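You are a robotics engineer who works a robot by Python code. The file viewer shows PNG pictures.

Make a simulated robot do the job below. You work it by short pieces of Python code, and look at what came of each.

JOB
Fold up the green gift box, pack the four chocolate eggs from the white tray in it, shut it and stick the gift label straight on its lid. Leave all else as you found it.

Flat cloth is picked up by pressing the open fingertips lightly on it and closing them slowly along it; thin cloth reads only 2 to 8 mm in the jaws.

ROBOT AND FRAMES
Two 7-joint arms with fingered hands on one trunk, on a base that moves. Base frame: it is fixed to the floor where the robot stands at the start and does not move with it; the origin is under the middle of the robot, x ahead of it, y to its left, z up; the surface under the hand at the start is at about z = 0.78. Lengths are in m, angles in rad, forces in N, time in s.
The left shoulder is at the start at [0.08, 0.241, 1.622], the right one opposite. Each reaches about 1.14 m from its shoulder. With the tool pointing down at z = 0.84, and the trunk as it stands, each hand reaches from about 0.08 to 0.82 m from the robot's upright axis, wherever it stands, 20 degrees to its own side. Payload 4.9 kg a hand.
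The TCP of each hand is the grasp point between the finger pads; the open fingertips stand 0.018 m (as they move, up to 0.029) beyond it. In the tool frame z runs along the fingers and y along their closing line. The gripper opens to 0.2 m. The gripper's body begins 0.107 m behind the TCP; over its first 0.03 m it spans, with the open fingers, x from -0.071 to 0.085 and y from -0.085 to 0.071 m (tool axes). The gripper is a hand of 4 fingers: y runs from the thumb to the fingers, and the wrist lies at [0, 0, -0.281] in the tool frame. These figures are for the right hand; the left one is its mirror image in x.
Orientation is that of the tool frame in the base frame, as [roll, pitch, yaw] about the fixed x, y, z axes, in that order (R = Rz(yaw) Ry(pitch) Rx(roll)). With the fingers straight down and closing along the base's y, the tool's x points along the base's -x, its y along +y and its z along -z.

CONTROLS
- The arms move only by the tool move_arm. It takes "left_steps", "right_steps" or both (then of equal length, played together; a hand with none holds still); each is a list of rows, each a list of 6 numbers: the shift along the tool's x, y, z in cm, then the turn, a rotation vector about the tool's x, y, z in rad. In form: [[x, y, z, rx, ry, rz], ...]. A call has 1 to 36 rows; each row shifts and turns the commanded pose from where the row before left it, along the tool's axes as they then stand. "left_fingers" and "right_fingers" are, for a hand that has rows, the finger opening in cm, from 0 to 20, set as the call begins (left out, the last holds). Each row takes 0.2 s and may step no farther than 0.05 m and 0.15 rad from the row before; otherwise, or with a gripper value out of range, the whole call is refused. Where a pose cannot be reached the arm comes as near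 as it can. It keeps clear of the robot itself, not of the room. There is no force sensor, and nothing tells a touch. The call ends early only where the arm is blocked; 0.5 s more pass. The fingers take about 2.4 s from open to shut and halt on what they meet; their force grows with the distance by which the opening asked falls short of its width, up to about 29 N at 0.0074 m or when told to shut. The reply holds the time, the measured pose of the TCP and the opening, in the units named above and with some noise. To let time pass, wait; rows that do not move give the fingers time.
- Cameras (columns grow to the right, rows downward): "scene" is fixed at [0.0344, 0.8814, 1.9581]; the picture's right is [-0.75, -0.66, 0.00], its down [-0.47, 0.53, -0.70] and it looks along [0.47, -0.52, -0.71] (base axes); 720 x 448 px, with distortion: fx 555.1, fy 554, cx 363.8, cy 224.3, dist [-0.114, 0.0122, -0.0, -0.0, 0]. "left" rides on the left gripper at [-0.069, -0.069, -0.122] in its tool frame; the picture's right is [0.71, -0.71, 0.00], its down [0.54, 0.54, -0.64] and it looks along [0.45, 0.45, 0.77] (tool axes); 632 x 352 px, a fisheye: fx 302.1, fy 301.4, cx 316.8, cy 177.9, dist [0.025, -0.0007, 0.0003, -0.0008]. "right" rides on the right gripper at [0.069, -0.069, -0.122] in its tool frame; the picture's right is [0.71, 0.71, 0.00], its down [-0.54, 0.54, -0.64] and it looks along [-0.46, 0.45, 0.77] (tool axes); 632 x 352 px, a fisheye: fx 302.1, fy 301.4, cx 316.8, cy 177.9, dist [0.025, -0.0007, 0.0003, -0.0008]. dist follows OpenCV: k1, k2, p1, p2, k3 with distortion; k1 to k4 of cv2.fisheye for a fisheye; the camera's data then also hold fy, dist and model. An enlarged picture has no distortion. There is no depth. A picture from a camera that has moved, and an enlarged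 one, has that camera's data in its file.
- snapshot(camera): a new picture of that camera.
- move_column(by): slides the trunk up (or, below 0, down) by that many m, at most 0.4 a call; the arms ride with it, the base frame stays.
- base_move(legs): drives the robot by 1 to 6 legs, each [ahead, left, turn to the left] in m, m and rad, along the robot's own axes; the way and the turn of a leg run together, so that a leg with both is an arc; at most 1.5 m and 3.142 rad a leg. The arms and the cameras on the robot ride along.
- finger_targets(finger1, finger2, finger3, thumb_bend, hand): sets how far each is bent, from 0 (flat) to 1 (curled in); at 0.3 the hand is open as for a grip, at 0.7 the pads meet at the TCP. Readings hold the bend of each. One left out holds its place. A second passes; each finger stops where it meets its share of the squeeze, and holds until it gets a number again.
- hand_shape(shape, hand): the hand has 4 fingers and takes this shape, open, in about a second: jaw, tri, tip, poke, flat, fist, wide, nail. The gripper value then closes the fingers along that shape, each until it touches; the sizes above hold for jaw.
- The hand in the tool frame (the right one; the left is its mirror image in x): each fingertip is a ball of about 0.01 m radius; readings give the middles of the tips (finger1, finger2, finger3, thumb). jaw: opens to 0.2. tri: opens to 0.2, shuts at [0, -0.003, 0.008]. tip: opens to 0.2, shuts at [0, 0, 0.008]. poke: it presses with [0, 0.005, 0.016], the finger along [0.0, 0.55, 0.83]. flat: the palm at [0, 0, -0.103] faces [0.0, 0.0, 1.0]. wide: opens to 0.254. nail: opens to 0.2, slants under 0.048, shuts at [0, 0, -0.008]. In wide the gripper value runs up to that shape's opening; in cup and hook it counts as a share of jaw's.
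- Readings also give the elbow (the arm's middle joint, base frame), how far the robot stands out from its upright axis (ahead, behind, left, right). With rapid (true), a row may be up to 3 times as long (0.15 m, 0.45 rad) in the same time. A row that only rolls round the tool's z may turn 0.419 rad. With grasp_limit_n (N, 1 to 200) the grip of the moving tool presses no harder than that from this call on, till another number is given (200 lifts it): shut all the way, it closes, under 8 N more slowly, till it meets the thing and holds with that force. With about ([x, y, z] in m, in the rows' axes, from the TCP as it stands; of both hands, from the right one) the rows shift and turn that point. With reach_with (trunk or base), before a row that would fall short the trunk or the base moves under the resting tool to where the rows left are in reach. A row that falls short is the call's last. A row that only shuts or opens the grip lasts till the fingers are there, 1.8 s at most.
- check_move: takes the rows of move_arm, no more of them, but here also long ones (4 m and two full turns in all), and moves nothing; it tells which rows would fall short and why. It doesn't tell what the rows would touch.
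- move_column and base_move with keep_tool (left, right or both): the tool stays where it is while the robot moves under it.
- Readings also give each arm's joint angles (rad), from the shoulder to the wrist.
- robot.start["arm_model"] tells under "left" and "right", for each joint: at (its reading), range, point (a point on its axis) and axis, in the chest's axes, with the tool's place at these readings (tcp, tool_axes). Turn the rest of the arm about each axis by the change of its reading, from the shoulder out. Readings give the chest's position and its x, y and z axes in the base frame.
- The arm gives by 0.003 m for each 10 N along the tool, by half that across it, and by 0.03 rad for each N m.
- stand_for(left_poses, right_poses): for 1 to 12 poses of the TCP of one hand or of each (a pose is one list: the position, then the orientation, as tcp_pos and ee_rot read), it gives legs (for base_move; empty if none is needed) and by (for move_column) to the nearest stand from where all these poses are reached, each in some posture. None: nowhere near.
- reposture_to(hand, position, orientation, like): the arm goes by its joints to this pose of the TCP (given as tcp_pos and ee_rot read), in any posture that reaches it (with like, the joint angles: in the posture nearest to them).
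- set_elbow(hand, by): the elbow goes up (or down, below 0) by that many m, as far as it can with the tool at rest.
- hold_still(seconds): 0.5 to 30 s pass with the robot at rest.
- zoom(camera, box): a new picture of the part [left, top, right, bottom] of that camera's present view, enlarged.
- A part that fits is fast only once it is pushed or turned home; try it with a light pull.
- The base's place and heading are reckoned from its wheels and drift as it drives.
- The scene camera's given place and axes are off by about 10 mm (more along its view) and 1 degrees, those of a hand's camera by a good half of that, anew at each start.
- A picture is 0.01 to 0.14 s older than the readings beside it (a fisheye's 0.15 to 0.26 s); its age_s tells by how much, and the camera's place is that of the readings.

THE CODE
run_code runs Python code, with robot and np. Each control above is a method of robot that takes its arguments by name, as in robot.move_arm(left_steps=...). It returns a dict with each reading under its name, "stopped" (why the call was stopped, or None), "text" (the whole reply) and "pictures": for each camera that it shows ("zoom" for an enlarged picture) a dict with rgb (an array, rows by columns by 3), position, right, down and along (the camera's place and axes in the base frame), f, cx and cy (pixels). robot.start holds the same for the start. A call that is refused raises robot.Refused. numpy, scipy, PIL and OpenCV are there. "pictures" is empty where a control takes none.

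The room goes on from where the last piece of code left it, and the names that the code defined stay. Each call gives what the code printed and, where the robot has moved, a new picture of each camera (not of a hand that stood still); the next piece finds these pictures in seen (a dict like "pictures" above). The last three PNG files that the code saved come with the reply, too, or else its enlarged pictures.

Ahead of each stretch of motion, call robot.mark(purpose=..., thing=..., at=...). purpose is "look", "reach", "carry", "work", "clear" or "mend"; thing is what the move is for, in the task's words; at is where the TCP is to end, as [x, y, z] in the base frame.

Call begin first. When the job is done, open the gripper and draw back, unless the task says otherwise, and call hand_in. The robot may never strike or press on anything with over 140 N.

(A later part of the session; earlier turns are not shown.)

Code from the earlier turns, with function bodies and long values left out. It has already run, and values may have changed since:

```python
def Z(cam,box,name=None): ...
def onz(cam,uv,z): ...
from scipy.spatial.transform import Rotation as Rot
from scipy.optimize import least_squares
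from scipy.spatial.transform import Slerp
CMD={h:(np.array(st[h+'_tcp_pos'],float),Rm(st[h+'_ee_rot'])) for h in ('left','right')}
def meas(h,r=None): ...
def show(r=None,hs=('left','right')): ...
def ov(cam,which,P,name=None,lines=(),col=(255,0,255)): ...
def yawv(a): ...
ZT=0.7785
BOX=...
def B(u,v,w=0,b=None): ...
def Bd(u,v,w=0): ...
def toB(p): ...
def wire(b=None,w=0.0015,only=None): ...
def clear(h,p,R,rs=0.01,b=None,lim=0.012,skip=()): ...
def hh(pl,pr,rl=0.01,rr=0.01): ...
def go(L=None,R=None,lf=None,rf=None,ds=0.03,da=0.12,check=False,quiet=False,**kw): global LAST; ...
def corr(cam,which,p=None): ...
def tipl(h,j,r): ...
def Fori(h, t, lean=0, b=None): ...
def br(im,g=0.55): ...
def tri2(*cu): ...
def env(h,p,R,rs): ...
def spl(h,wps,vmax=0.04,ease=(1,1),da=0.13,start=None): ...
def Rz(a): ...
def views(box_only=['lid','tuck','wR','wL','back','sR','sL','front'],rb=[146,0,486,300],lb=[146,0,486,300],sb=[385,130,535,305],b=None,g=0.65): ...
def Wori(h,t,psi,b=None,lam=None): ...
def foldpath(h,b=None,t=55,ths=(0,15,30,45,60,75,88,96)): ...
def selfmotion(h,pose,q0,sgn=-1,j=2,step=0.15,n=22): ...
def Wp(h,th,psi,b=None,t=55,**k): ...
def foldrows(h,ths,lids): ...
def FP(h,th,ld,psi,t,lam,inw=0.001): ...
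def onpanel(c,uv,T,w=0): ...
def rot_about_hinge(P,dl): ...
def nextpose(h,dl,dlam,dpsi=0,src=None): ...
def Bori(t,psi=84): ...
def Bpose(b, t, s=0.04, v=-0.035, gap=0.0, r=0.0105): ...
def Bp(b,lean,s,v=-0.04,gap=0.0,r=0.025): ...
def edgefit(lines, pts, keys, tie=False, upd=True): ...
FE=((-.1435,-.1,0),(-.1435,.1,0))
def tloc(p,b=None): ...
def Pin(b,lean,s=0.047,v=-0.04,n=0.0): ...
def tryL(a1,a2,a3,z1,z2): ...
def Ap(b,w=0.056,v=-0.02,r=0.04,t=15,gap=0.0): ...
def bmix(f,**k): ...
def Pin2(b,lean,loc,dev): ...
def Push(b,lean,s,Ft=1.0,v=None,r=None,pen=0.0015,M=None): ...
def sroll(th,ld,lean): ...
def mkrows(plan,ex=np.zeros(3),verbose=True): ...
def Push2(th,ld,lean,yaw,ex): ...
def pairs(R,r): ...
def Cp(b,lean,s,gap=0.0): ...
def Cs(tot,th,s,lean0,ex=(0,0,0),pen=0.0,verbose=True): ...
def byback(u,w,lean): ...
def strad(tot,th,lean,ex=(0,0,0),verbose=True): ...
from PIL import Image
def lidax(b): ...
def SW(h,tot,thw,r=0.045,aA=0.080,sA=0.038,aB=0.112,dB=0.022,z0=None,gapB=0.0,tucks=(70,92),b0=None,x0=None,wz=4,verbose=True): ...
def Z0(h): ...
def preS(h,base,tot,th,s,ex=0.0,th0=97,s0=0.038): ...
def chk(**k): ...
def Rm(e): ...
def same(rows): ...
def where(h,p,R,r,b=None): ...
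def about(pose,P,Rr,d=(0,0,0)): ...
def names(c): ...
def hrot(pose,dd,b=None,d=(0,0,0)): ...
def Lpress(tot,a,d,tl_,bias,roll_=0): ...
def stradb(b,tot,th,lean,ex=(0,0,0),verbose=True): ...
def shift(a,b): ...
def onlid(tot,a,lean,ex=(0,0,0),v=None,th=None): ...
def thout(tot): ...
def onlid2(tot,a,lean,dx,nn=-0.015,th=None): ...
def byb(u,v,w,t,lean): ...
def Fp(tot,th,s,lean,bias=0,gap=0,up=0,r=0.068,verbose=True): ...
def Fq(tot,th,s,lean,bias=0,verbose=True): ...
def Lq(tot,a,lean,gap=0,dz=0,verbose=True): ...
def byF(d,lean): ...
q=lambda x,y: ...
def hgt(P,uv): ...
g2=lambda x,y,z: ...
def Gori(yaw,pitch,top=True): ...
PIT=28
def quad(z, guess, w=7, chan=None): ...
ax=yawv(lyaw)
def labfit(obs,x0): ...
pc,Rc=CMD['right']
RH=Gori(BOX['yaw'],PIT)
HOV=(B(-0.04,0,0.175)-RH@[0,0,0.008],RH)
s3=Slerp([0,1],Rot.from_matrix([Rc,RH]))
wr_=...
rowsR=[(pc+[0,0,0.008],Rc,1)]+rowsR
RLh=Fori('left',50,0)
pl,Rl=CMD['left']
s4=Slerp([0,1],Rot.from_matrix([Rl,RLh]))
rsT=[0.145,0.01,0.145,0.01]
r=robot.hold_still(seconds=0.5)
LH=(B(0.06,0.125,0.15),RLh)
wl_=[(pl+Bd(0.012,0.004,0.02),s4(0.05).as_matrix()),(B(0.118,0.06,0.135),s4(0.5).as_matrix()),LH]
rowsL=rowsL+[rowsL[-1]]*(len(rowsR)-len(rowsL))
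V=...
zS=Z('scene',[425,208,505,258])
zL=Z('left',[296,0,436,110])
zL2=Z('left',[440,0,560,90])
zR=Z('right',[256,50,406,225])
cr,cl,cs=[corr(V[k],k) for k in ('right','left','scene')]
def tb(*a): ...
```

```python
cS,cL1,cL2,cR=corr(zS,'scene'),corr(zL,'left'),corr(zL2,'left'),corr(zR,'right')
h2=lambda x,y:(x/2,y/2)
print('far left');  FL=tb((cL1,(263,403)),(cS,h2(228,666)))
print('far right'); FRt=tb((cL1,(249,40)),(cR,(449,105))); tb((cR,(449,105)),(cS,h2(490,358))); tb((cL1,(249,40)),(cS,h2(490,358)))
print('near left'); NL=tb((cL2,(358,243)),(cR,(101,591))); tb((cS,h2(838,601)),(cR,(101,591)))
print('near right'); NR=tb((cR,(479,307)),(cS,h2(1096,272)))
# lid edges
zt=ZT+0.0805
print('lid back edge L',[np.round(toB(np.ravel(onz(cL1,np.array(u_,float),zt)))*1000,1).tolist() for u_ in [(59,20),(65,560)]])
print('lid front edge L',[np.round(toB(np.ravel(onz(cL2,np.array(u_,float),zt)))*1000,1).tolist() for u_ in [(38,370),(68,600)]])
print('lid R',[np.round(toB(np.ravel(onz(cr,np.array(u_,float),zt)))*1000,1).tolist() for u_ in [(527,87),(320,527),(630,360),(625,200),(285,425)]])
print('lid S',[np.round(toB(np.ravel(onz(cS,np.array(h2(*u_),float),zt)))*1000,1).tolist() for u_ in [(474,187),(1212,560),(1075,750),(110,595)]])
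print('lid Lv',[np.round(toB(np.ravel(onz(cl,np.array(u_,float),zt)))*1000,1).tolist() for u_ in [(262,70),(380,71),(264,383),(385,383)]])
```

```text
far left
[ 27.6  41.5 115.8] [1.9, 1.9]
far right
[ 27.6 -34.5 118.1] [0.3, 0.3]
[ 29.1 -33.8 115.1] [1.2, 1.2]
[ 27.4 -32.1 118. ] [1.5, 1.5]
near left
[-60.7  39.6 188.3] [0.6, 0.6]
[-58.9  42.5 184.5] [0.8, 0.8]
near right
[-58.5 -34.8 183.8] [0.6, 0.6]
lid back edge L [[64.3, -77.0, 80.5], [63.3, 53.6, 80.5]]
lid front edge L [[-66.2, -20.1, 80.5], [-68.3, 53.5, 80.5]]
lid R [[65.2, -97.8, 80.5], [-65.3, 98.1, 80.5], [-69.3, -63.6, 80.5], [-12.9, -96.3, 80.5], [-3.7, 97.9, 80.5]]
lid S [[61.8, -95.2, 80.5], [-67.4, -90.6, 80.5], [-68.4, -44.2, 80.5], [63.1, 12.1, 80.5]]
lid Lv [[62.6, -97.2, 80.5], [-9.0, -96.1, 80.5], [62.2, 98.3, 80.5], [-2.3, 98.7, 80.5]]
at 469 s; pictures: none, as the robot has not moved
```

```python
pc,Rc=CMD['right']
D_=[(0.0275,-0.0026,-0.026),(0.027,-0.0026,-0.0375),(0.0135,-0.0026,-0.054),(0.007,-0.0026,-0.069)]
Ps=[(pc+Bd(*d),Rc) for d in D_]
rowsR=[(*w,k) for w,k in zip(Ps,(3,2,2,3))]
print([hh(CMD['left'],w,0.022,[0.116,0.01,0.116,0.01]) for w in Ps],clear('right',*Ps[-1],[0.116,0.007,0.116,0.01],None,0.03))
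if chk(R=rowsR):
    robot.mark(purpose='carry',thing='gift label',at=Ps[-1][0].tolist())
    go(R=rowsR)
    zS=Z('scene',[420,222,500,272]); zL=Z('left',[286,0,506,150]); zR=Z('right',[216,20,456,240])
    Image.fromarray(br(zS['rgb'],0.7)).resize((1440,900),Image.LANCZOS).save('a.png')
    Image.fromarray(br(zL['rgb'],0.7)).save('b.png'); Image.fromarray(br(zR['rgb'],0.7)).save('c.png')
```

```text
[(34, 'f4.1', 'f3.2'), (40, 'f3.1', 'f3.2'), (53, 'f3.1', 'f3.2'), (63, 'f3.1', 'f3.2')] {'front': (3, 'f2.1'), 'lid': (2, 'f2.1'), 'tuck': (3, 'f2.1'), 'eFL': (20, 'f3.2'), 'wL': (21, 'f3.2'), 'sL': (16, 'f3.2'), 'aL': (16, 'f3.2'), 'bL': (17, 'f3.2'), 'eFR': (22, 'f1.2'), 'wR': (23, 'f1.2'), 'sR': (17, 'f1.2'), 'aR': (17, 'f1.2'), 'bR': (20, 'f1.2')}
10 rows; every row is in reach
right tcp [0.4739 0.0087 0.8896] err mm [-2.8  2.7  1.3] rot err [0.002 0.004 0.005] w 0.0001 q [1.021, 0.581, -2.346, 1.897, -0.682, -1.251, -1.63]
   tips [[0.1158, 0.0002, 0.0072], [0.0007, 0.0058, 0.0082], [-0.115, 0.0001, 0.0063], [-0.0006, -0.0089, 0.0072]]
t 471.7 stopped None
at 472 s; pictures: scene, right, a.png, b.png, c.png
```

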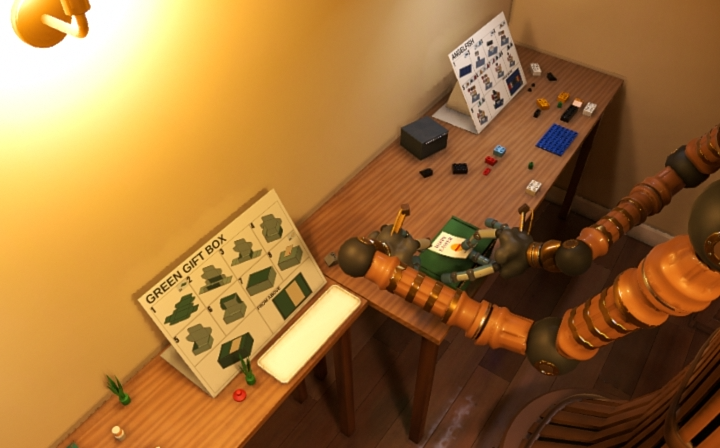

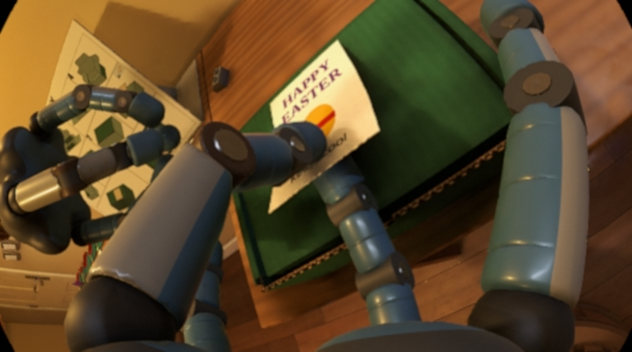

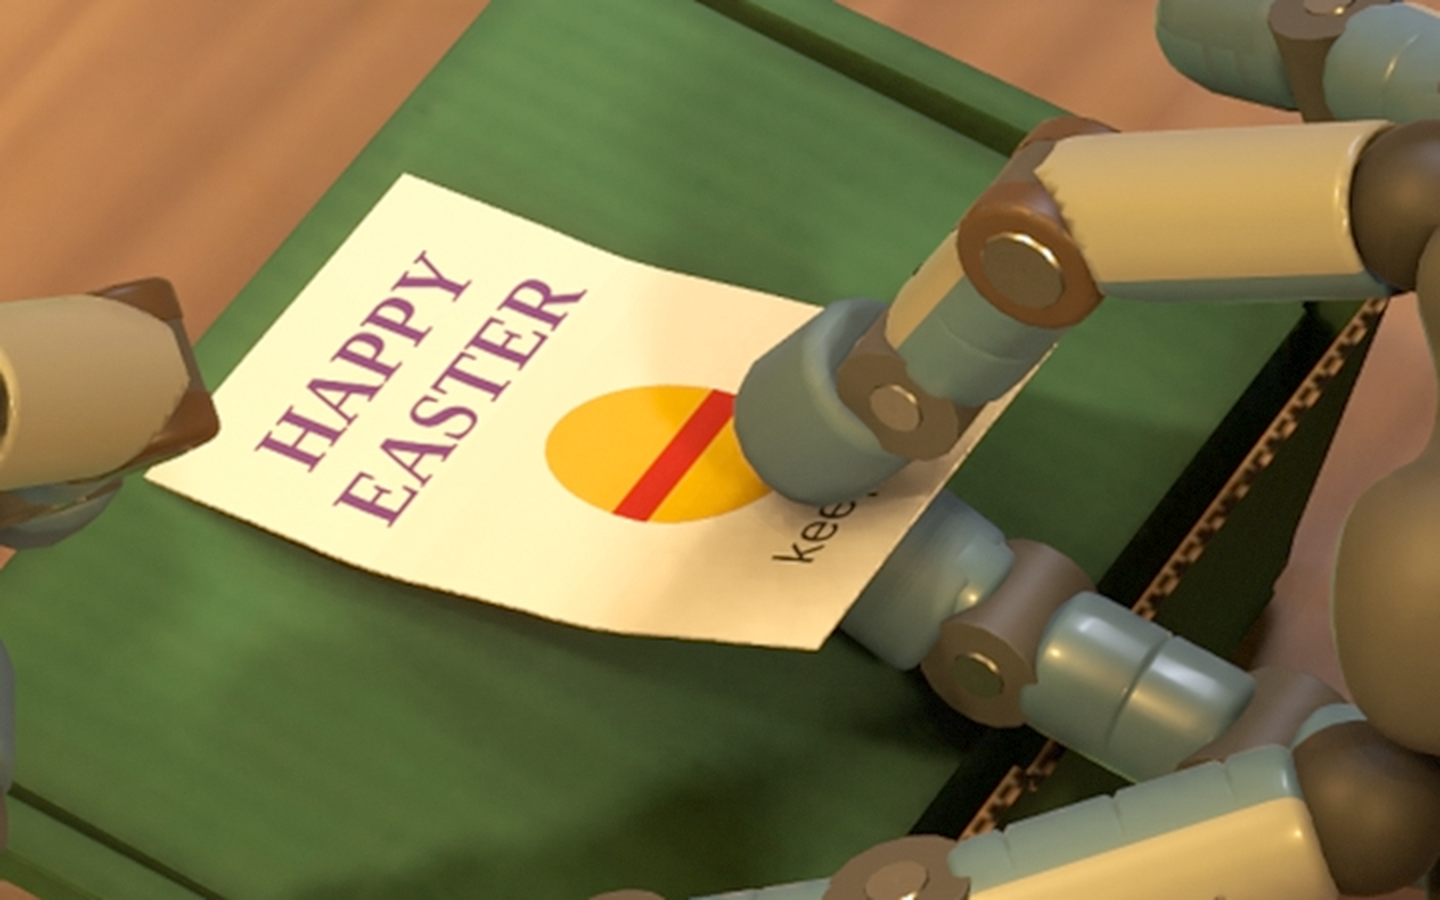

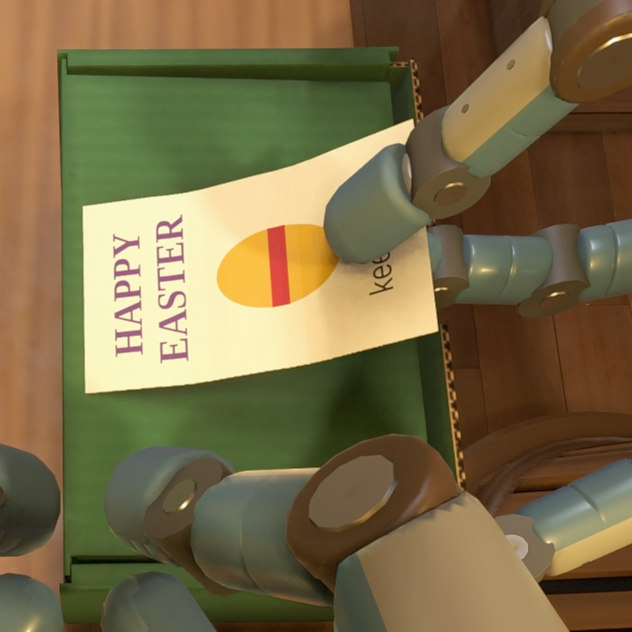

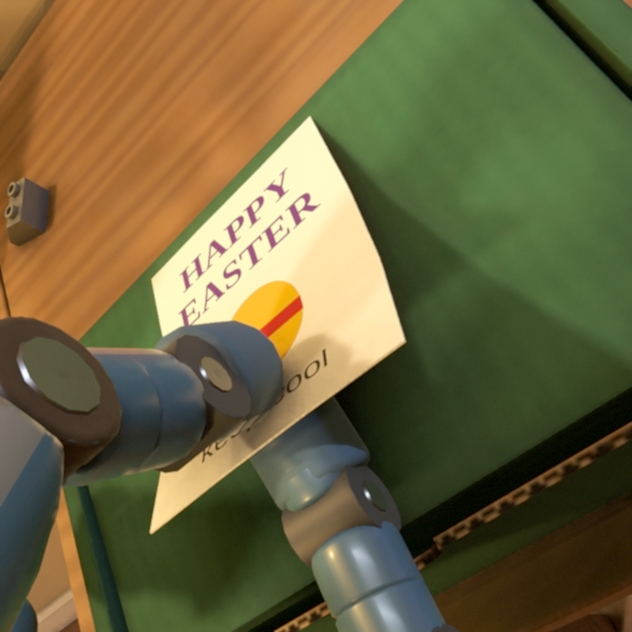

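```python
cS,cL1,cR=corr(zS,'scene'),corr(zL,'left'),corr(zR,'right')
on=lambda c_,u_,w_=0.081: np.round(toB(np.ravel(onz(c_,np.array(u_,float),ZT+w_)))*1000,1).tolist()
print('L far',on(cL1,(85,393)),on(cL1,(83,206)),'lid back',on(cL1,(60,100)),on(cL1,(65,520)),'lid sides',on(cL1,(70,76)),on(cL1,(390,81)),on(cL1,(72,555)))
print('R far',on(cR,(151,280)),on(cR,(310,116)),'lid back',on(cR,(100,318)),on(cR,(402,2)))
print('S far',on(cS,h2(145,475)),on(cS,h2(405,173)),'lid back',on(cS,h2(10,562)),on(cS,h2(492,2)))
FL=tb((cL1,(85,393)),(cR,(151,280))); FRt=tb((cL1,(83,206)),(cR,(310,116))); NL=tb((cL1,(438,331)),(cR,(150,534))); NR=tb((cL1,(413,120)),(cR,(406,342)))
print('kinks'); tb((cL1,(215,381)),(cS,h2(350,570))); tb((cL1,(192,192)),(cR,(372,232)))
```

```text
L far [55.4, 37.0, 81.0] [55.5, -39.4, 81.0] lid back [64.1, -86.4, 81.0] [62.8, 84.6, 81.0] lid sides [60.1, -97.4, 81.0] [-66.1, -94.4, 81.0] [60.4, 97.2, 81.0]
R far [54.7, 40.1, 81.0] [54.9, -35.7, 81.0] lid back [60.2, 68.1, 81.0] [60.6, -73.3, 81.0]
S far [55.8, 39.8, 81.0] [55.8, -36.0, 81.0] lid back [63.0, 66.0, 81.0] [63.4, -75.5, 81.0]
[54.5 38.7 82.3] [1.3, 1.3]
[ 54.8 -36.7  82.5] [1.3, 1.3]
[-52.1  37.5 119.7] [0.2, 0.2]
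[-51.8 -37.3 119. ] [0.6, 0.6]
kinks
[14.4 47.1 98.7] [4.7, 4.7]
[ 10.4 -37.7  82.3] [6.5, 6.5]
at 472 s; pictures: none, as the robot has not moved
```

```python
r5=0.028; FL5=(tipl('left',2,r5)+tipl('left',3,r5))/2; KL5=(tipl('left',0,r5)+tipl('left',1,r5))/2
def Lt5(u,w,lean,t=0,v=0.0005):
    R=Fori('left',t,lean); return (B(u,v,w)-R@FL5,R)
T1_=Lt5(0.038,0.112,4); T2_=Lt5(0.038,0.097,4); T3_=Lt5(0.038,0.0895,4)
where('left',*T3_,r5)
pl,Rl=CMD['left']; s4=Slerp([0,1],Rot.from_matrix([Rl,T1_[1]]))
rowsL=spl('left',[(B(0.062,0.05,0.14),s4(0.62).as_matrix()),T1_],vmax=0.025,ease=(1,0))+[(*T2_,1),(*T3_,2),(*T3_,2)]
pc,Rc=CMD['right']; nL=len(rowsL)-3
rowsR=[(pc,Rc,nL+1),(pc+Bd(0.0025,0,0),Rc,2),(pc+Bd(0.0025,0,0),Rc,2)]
rT=[0.116,0.007,0.116,0.01]
print([(hh(w[:2],meas('right'),r5,rT),clear('left',w[0],w[1],r5,None,0.012)) for w in rowsL])
ok=chk(L=rowsL,R=rowsR)
```

```text
left f1 lid a,vout,n [ -10. -117.  -14.] box [ 78. -19.  92.]
left f2 lid a,vout,n [-10. -77. -14.] box [78. 20. 92.]
left f3 lid a,vout,n [ 29. -77. -11.] box [38. 20. 90.]
left th lid a,vout,n [  29. -117.  -11.] box [ 38. -19.  90.]
[((59, 'f3.1', 'f3.2'), {}), ((58, 'f3.1', 'f3.2'), {}), ((56, 'f3.1', 'f3.2'), {}), ((57, 'f3.1', 'f3.2'), {}), ((59, 'f3.1', 'f3.2'), {}), ((50, 'f4.0', 'f4.1'), {}), ((43, 'f4.1', 'f4.2'), {}), ((43, 'f4.1', 'f4.2'), {}), ((40, 'f4.1', 'f4.2'), {'back': (11, 'f1.2'), 'lid': (6, 'f3.2')}), ((39, 'f4.1', 'f4.2'), {'back': (5, 'f1.2'), 'lid': (-1, 'f3.2')}), ((39, 'f4.1', 'f4.2'), {'back': (5, 'f1.2'), 'lid': (-1, 'f3.2')})]
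13 rows; every row is in reach
at 472 s; pictures: scene
```

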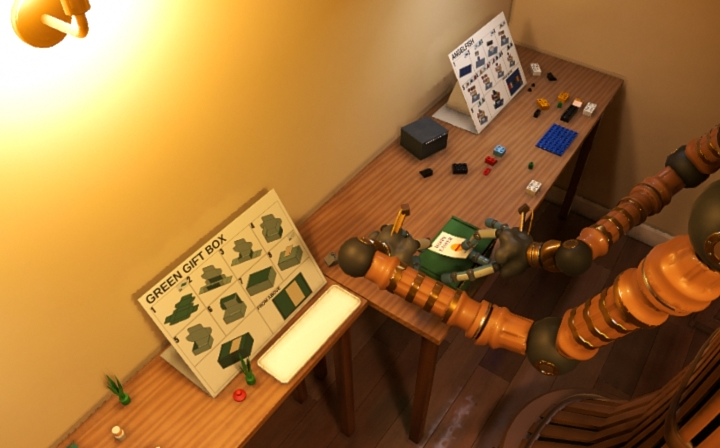

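```python
robot.mark(purpose='work',thing='gift label (press its far end on the lid)',at=T3_[0].tolist())
go(L=rowsL,R=rowsR,lf=3.6)
zS=Z('scene',[420,222,500,272]); zL=Z('left',[236,0,536,280]); zR=Z('right',[216,20,456,240])
Image.fromarray(br(zS['rgb'],0.7)).resize((1440,900),Image.LANCZOS).save('a.png')
Image.fromarray(br(zL['rgb'],0.7)).save('b.png'); Image.fromarray(br(zR['rgb'],0.7)).save('c.png')
```

```text
left tcp [0.5721 0.0183 0.8802] err mm [-0.9 -1.   2.2] rot err [ 0.     0.009 -0.002] w 0.0358 q [-0.328, 0.365, -0.063, 1.489, -0.005, -1.796, 1.276]
   tips [[-0.028, 0.0001, 0.0088], [0.0008, 0.0259, 0.0089], [0.0263, 0.0005, 0.0082], [-0.0005, -0.0271, 0.0088]]
right tcp [0.4748 0.0073 0.8902] err mm [-4.4  1.1  1.9] rot err [0.002 0.005 0.005] w 0.0001 q [1.019, 0.583, -2.339, 1.895, -0.675, -1.248, -1.634]
   tips [[0.1158, 0.0002, 0.0072], [0.0007, 0.0058, 0.0082], [-0.115, 0.0001, 0.0063], [-0.0006, -0.0089, 0.0072]]
t 474.7 stopped None
at 475 s; pictures: scene, left, a.png, b.png, c.png
```

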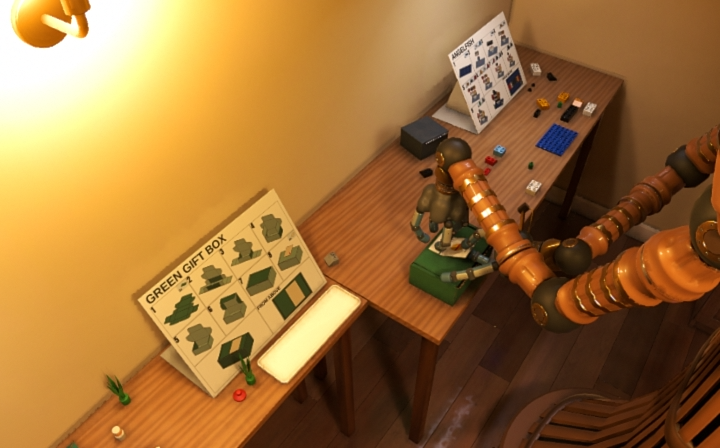

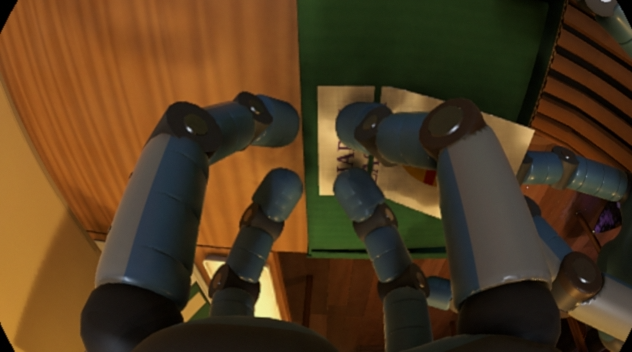

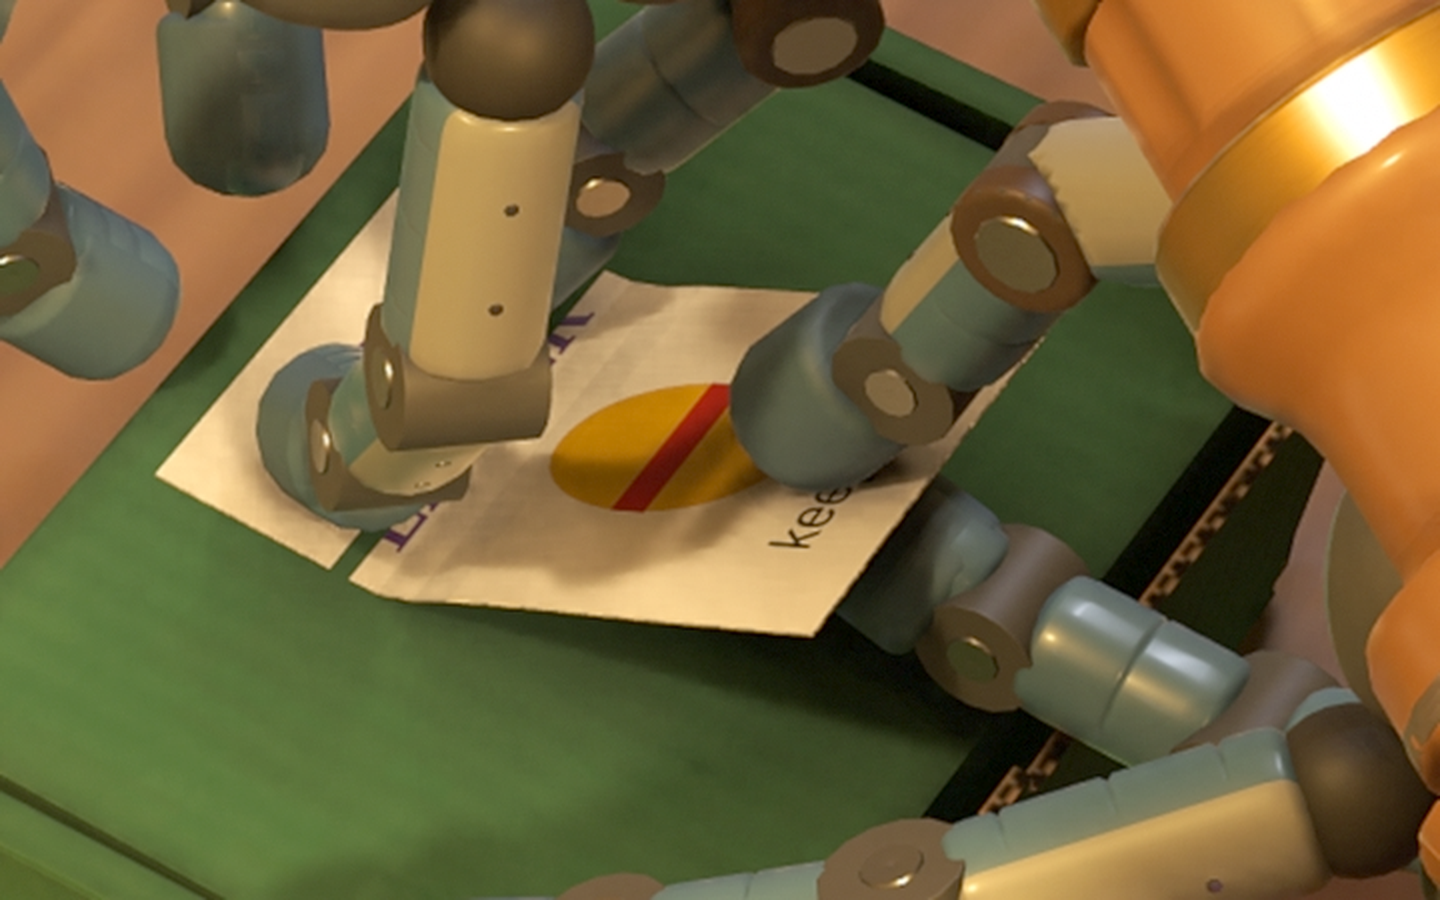

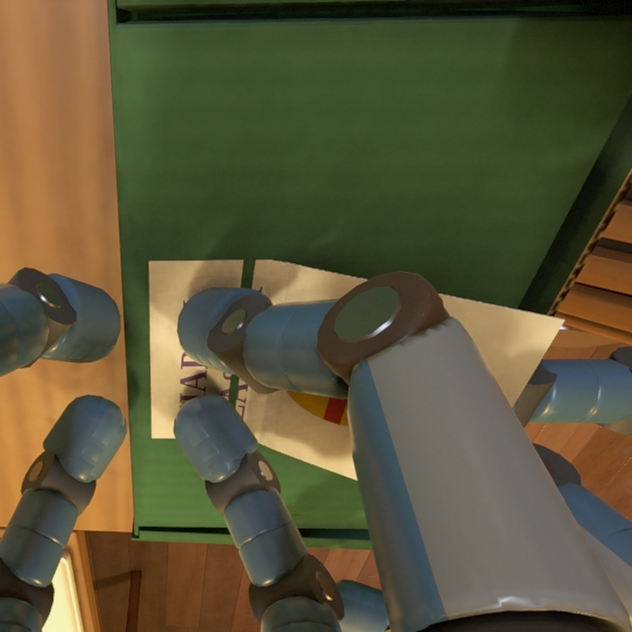

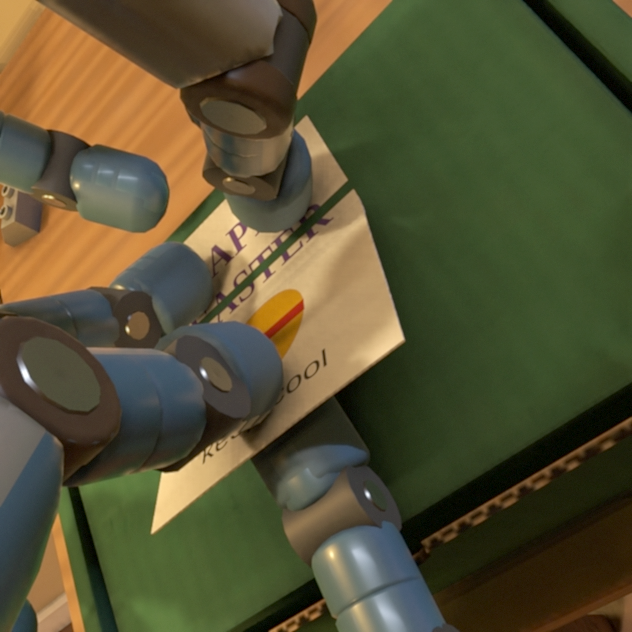

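```python
pc,Rc=CMD['right']
Ps=[(pc+Bd(0.0035,0,0.007),Rc,1),(pc+Bd(0.003,0,0.009),Rc,1),(pc+Bd(-0.012,0,0.011),Rc,1),(pc+Bd(-0.036,-0.002,0.014),Rc,1)]
Rrest=(np.array([0.375,-0.16,0.965]),Rz(8)@Rc)
rest=spl('right',[(pc+Bd(-0.07,-0.035,0.03),Rz(2)@Rc),Rrest],vmax=0.036,ease=(0,1),start=Ps[-1][:2])
rowsR=Ps+rest
print([(hh(CMD['left'],w[:2],r5,[0.145,0.018,0.145,0.018])[0],clear('right',w[0],w[1],[0.145,0.018,0.145,0.018],None,0.01)) for w in rowsR])
if chk(R=rowsR):
    robot.mark(purpose='clear',thing='gift label',at=Rrest[0].tolist())
    go(R=rowsR,rf=1.4)
    zS=Z('scene',[420,222,500,272]); zL=Z('left',[236,0,536,280])
    Image.fromarray(br(zS['rgb'],0.7)).resize((1440,900),Image.LANCZOS).save('a.png')
    Image.fromarray(br(zL['rgb'],0.7)).save('b.png')
```

```text
[(25, {'front': (5, 'f2.1'), 'lid': (3, 'f2.1'), 'tuck': (4, 'f2.1')}), (26, {'front': (7, 'f2.1'), 'lid': (5, 'f2.1'), 'tuck': (6, 'f2.1')}), (37, {'lid': (10, 'f2.2'), 'tuck': (10, 'f2.2')}), (55, {}), (72, {}), (89, {}), (110, {}), (133, {}), (157, {}), (167, {})]
10 rows; right hand would fall short: row 7, 8, 9, 10 (row 7: joint 3 at its end (1 is at the shoulder); short by 0.032 m and 0.017 rad; another posture of the arm reaches the last pose; with reach_with the robot looks for a place from which the rows are in reach)
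right fingertips at the last pose, as now bent (base frame): [[0.407, -0.27, 0.964], [0.376, -0.158, 0.958], [0.35, -0.046, 0.964], [0.383, -0.157, 0.972]]
at 475 s; pictures: scene
```

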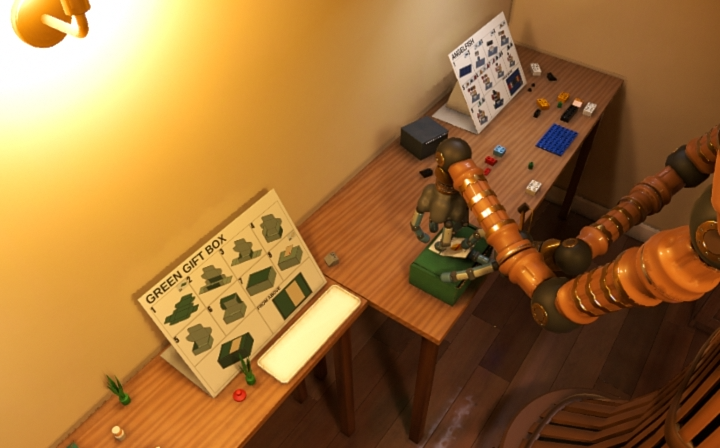

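```python
cands={}
for nm,(P1,pit1,yw1,P2,pit2,yw2) in {'a':(pc+Bd(-0.055,-0.04,0.028),36,8,[0.44,-0.22,0.96],52,10),'b':(pc+Bd(-0.055,-0.04,0.025),33,10,[0.45,-0.24,0.95],40,15),'c':(pc+Bd(-0.055,-0.04,0.028),38,6,[0.42,-0.22,0.95],60,0)}.items():
    rest=spl('right',[(P1,Gori(yw1,pit1)),(np.array(P2),Gori(yw2,pit2))],vmax=0.036,ease=(0,1),start=Ps[-1][:2])
    rows_=Ps+rest; print(nm,[(hh(CMD['left'],w[:2],r5,[0.145,0.018,0.145,0.018])[0],clear('right',w[0],w[1],[0.145,0.018,0.145,0.018],None,0.015)) for w in rest])
    cands[nm]=(chk(R=rows_),rows_)
```

```text
a [(62, {}), (69, {}), (86, {}), (108, {}), (106, {}), (107, {}), (110, {})]
11 rows; every row is in reach
b [(62, {}), (69, {}), (83, {}), (103, {}), (117, {}), (116, {}), (121, {}), (126, {})]
12 rows; every row is in reach
c [(61, {}), (70, {}), (87, {}), (99, {}), (99, {}), (100, {}), (104, {})]
11 rows; every row is in reach
at 475 s; pictures: scene
```

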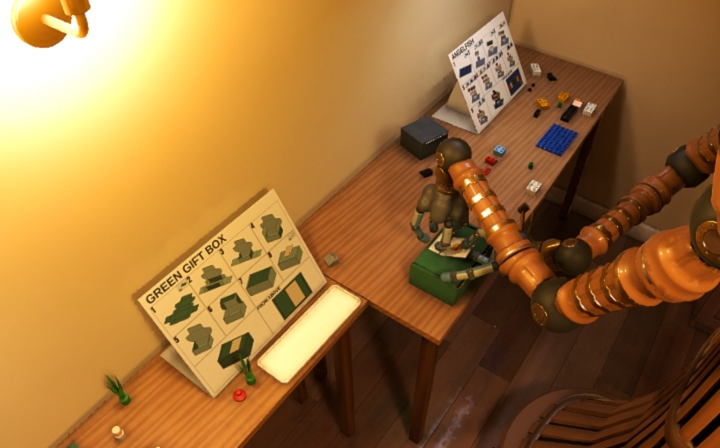

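```python
rest=spl('right',[(pc+Bd(-0.055,-0.04,0.028),Gori(8,36)),(np.array([0.435,-0.26,0.98]),Gori(10,54))],vmax=0.04,ease=(0,1),start=Ps[-1][:2])
rowsR=Ps+rest
if not chk(R=rowsR): rowsR=cands['a'][1]
robot.mark(purpose='clear',thing='gift label',at=rowsR[-1][0].tolist())
go(R=rowsR,rf=1.4)
zS=Z('scene',[420,222,500,272]); zL=Z('left',[236,0,536,280])
Image.fromarray(br(zS['rgb'],0.7)).resize((1440,900),Image.LANCZOS).save('a.png')
Image.fromarray(br(zL['rgb'],0.7)).save('b.png')
```

```text
12 rows; every row is in reach
right tcp [ 0.4329 -0.2615  0.9817] err mm [-2.1 -1.5  1.7] rot err [0.    0.005 0.004] w 0.014 q [1.358, 1.29, -2.304, 2.379, 0.209, -1.068, -1.862]
   tips [[0.1458, 0.0002, -0.0133], [0.0012, 0.0177, 0.0084], [-0.1463, 0.0003, -0.0125], [0.0003, -0.016, 0.0083]]
t 478.3 stopped None
at 478 s; pictures: scene, right, a.png, b.png
```

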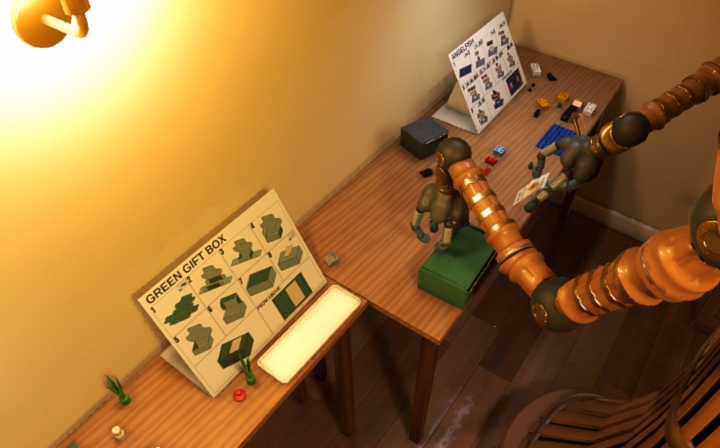

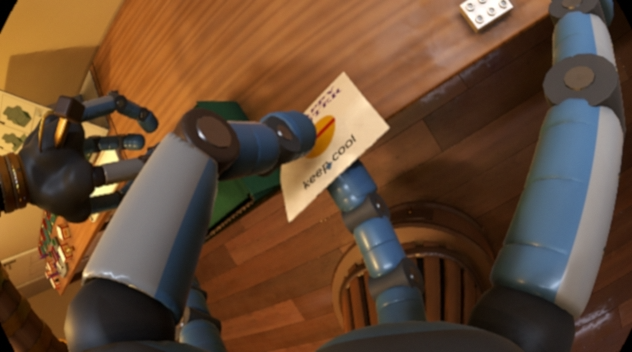

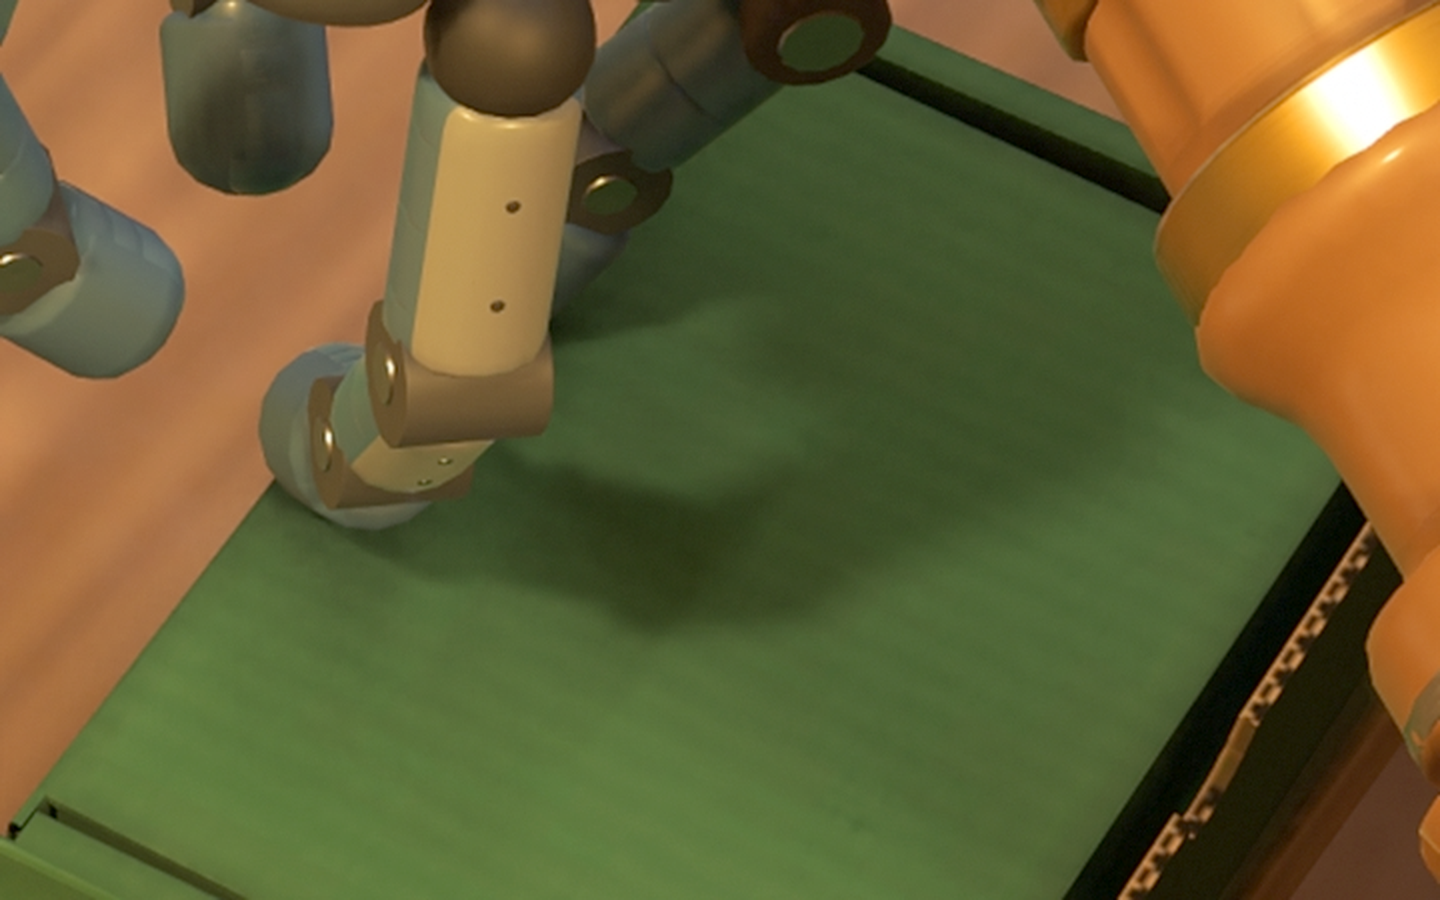

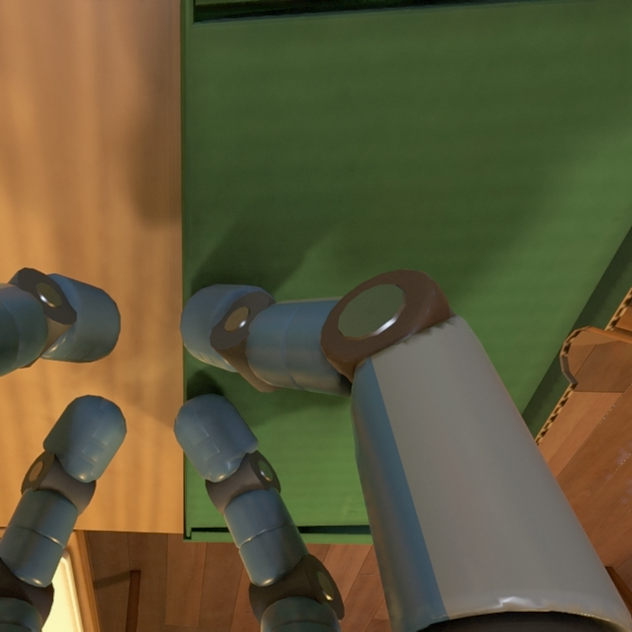

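```python
zR=Z('right',[256,50,426,230]); Image.fromarray(br(zR['rgb'],0.8)).resize((1100,1100),Image.LANCZOS).save('a.png')
zS=Z('scene',[500,150,590,220]); Image.fromarray(br(zS['rgb'],0.7)).resize((1440,900),Image.LANCZOS).save('b.png')
zS2=Z('scene',[405,205,515,315]); zz=dict(zS2); zz['rgb']=br(zS2['rgb'],0.6); ov(zz,'scene',[],'c.png',wire(BOX,0,['lid','back','front','sL','sR']))
```

```text
at 478 s; pictures: a.png, b.png, c.png
```

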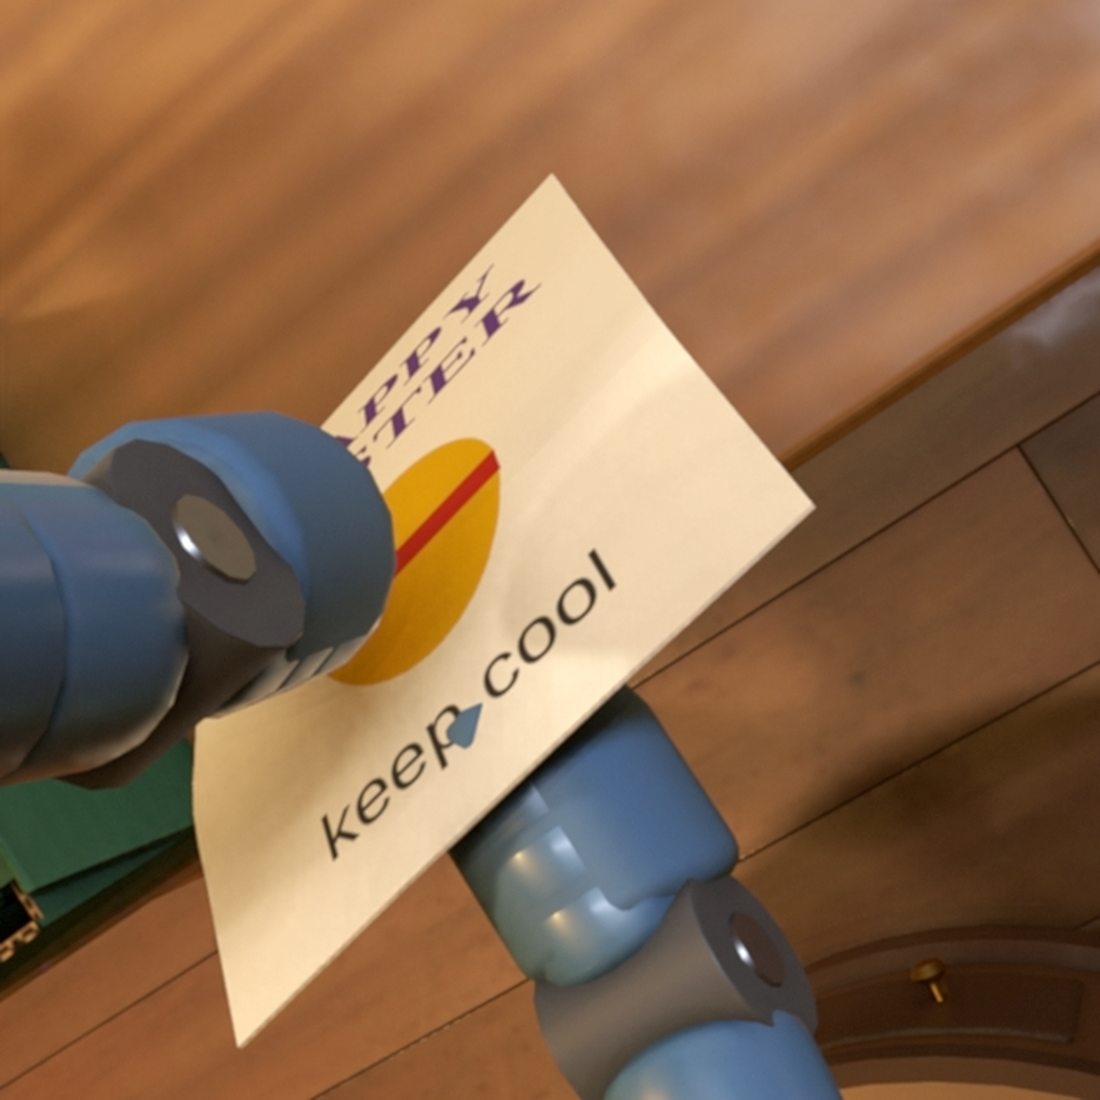

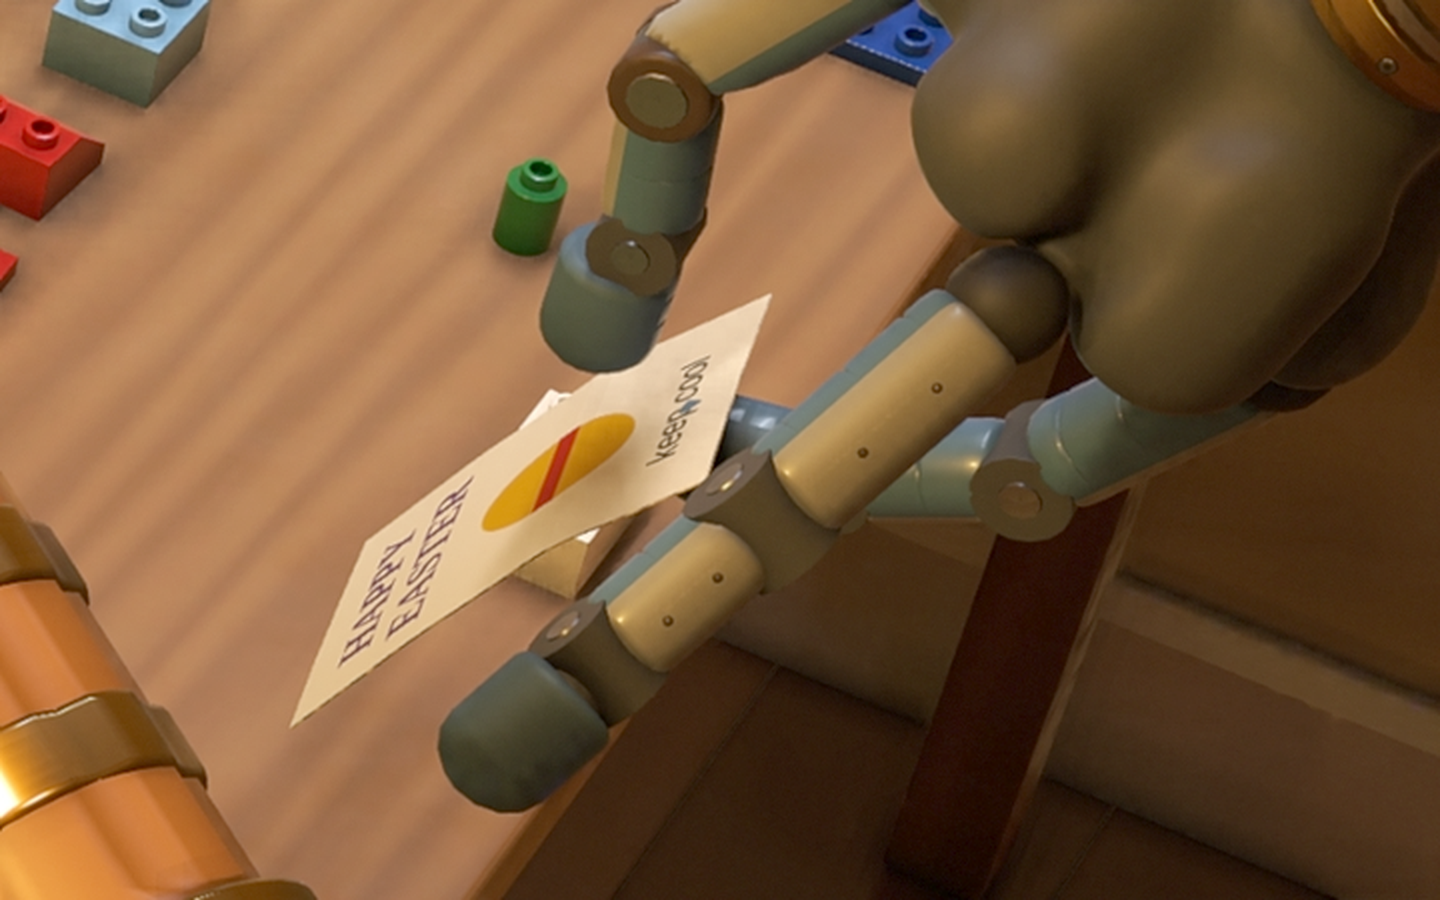

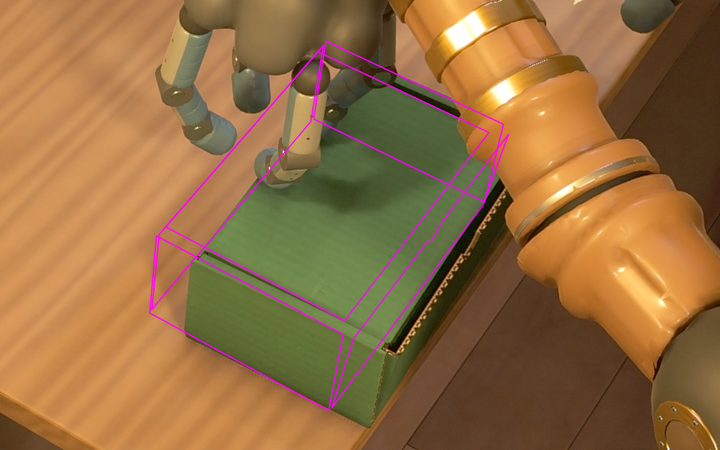

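```python
cS=corr(zS2,'scene'); cL=corr(zL,'left')
def fitlid(obs,x0,w_=0.0815):
    # obs: (cam,uv,kind) with kind 'back','front','left','right' for the lid's top edges
    P=[(np.ravel(onz(c_,np.array(u_,float),ZT+w_)),k) for c_,u_,k in obs]
    def f(x):
        e=yawv(x[2]); n2=yawv(x[2]+90); r=[]
        for p_,k in P:
            d=p_-[x[0],x[1],p_[2]]; r.append(1000*{'back':d@e-0.0635,'front':d@e+0.0675,'left':d@n2-0.097,'right':d@n2+0.096}[k])
        return r
    s=least_squares(f,x0,x_scale=[.001,.001,1]); print(np.round(s.x,4),np.round(s.fun,1)); return s.x
xb=fitlid([(cL,(181,60),'back'),(cL,(184,500),'back'),(cL,(200,22),'right'),(cL,(560,5),'right'),(cL,(200,526),'left'),(cL,(630,222),'front'),(cL,(525,420),'front'),
 (cS,(230,222),'back'),(cS,(385,343),'front'),(cS,(470,222),'front'),(cS,(400,88),'right')],[0.495,0.012,6])
BOX.update(x=xb[0],y=xb[1],yaw=xb[2])
for vv in (-.1085,.1085):
    P=B(-.068,vv); print(P,P[0]-(0.4272-0.1*P[1]))
where('left',*meas('left'),r5); show()
zz=dict(zS2); zz['rgb']=br(zS2['rgb'],0.6); ov(zz,'scene',[],'c.png',wire(BOX,0,['lid','back','front','sL','sR']))
```

```text
[0.4973 0.0058 9.3128] [-1.4  1.3 -1.9  0.7 -2.   5.   2.2 -5.   1.  -3.1  3.2]
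[ 0.44774331 -0.11226467  0.7785    ] 0.009316841807983645
[0.41262753 0.10187519 0.7785    ] -0.004384946740249307
left f1 lid a,vout,n [ -27. -118.  -16.] box [ 94. -21.  95.]
left f2 lid a,vout,n [-29. -79. -16.] box [97. 19. 95.]
left f3 lid a,vout,n [ 10. -76. -14.] box [57. 21. 92.]
left th lid a,vout,n [  12. -116.  -14.] box [ 55. -19.  92.]
left tcp [0.5717 0.0181 0.8806] err mm [-1.3 -1.2  2.6] rot err [-0.001  0.011 -0.004] w 0.0367 q [-0.326, 0.365, -0.063, 1.491, -0.003, -1.801, 1.272]
   tips [[-0.028, 0.0001, 0.0088], [0.0008, 0.0259, 0.0089], [0.0263, 0.0005, 0.0082], [0.0004, -0.0285, 0.0083]]
right tcp [ 0.4329 -0.2615  0.9817] err mm [-2.1 -1.5  1.7] rot err [0.    0.005 0.004] w 0.014 q [1.358, 1.29, -2.304, 2.379, 0.209, -1.068, -1.862]
   tips [[0.1458, 0.0002, -0.0133], [0.0012, 0.0177, 0.0084], [-0.1463, 0.0003, -0.0125], [0.0003, -0.016, 0.0083]]
t 478.3 stopped None
at 478 s; pictures: c.png
```

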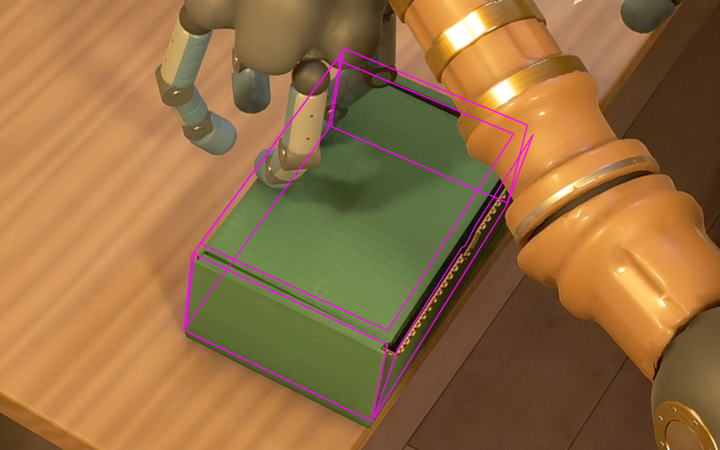

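```python
pts=[('scene',zS2,(196,257),'back',(.145,.1052)),('scene',zS2,(185,337),'base',(.068,.1085)),('scene',zS2,(371,428),'base',(-.068,.1085)),('scene',zS2,(397,353),'front',(-.1435,.1052)),('left',zL,(186,536),'back',(.145,.1052))]
lines=[('left',zL,(181,60),'lid',(.1435,-.09,-0.0015),(.1435,.09,-0.0015)),('left',zL,(184,500),'lid',(.1435,-.09,-0.0015),(.1435,.09,-0.0015)),('left',zL,(200,22),'lid',(.15,-.0975,-0.0015),(.27,-.0975,-0.0015)),('left',zL,(560,5),'lid',(.15,-.0975,-0.0015),(.27,-.0975,-0.0015)),('left',zL,(625,302),'front',*FE),('left',zL,(545,430),'front',*FE),('scene',zS2,(495,205),'front',*FE),
('left',zL,(630,222),'lid',(.278,-.09,-0.0015),(.278,.09,-0.0015)),('scene',zS2,(470,222),'lid',(.278,-.09,-0.0015),(.278,.09,-0.0015))]
edgefit(lines,pts,['x','y','yaw','lid','back','front'])
for vv in (-.1085,.1085):
    P=B(-.068,vv); print(P,P[0]-(0.4272-0.1*P[1]))
zz=dict(zS2); zz['rgb']=br(zS2['rgb'],0.6); ov(zz,'scene',[],'c.png',wire(BOX,0,['lid','back','front','sL','sR']))
zz=dict(zL); zz['rgb']=br(zL['rgb'],0.6); ov(zz,'left',[],'b.png',wire(BOX,0,['lid','back','front','sL','sR']))
```

```text
{'x': 0.4923, 'y': 0.0077, 'yaw': 8.4189, 'lid': 92.8903, 'back': 90.417, 'front': 86.1626} [0.4, -1.0, 0.2, -1.7, 0.8, -0.5, 0.6, 0.3, -0.1, -0.5, 0.7, 0.6, 2.0, 0.5, 0.7, 1.5, -0.9, -0.3, -1.6]
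[ 0.44093867 -0.10958045  0.7785    ] 0.0027806209386317393
[0.40916783 0.10508117 0.7785    ] -0.0075240550373281145
at 478 s; pictures: c.png, b.png
```

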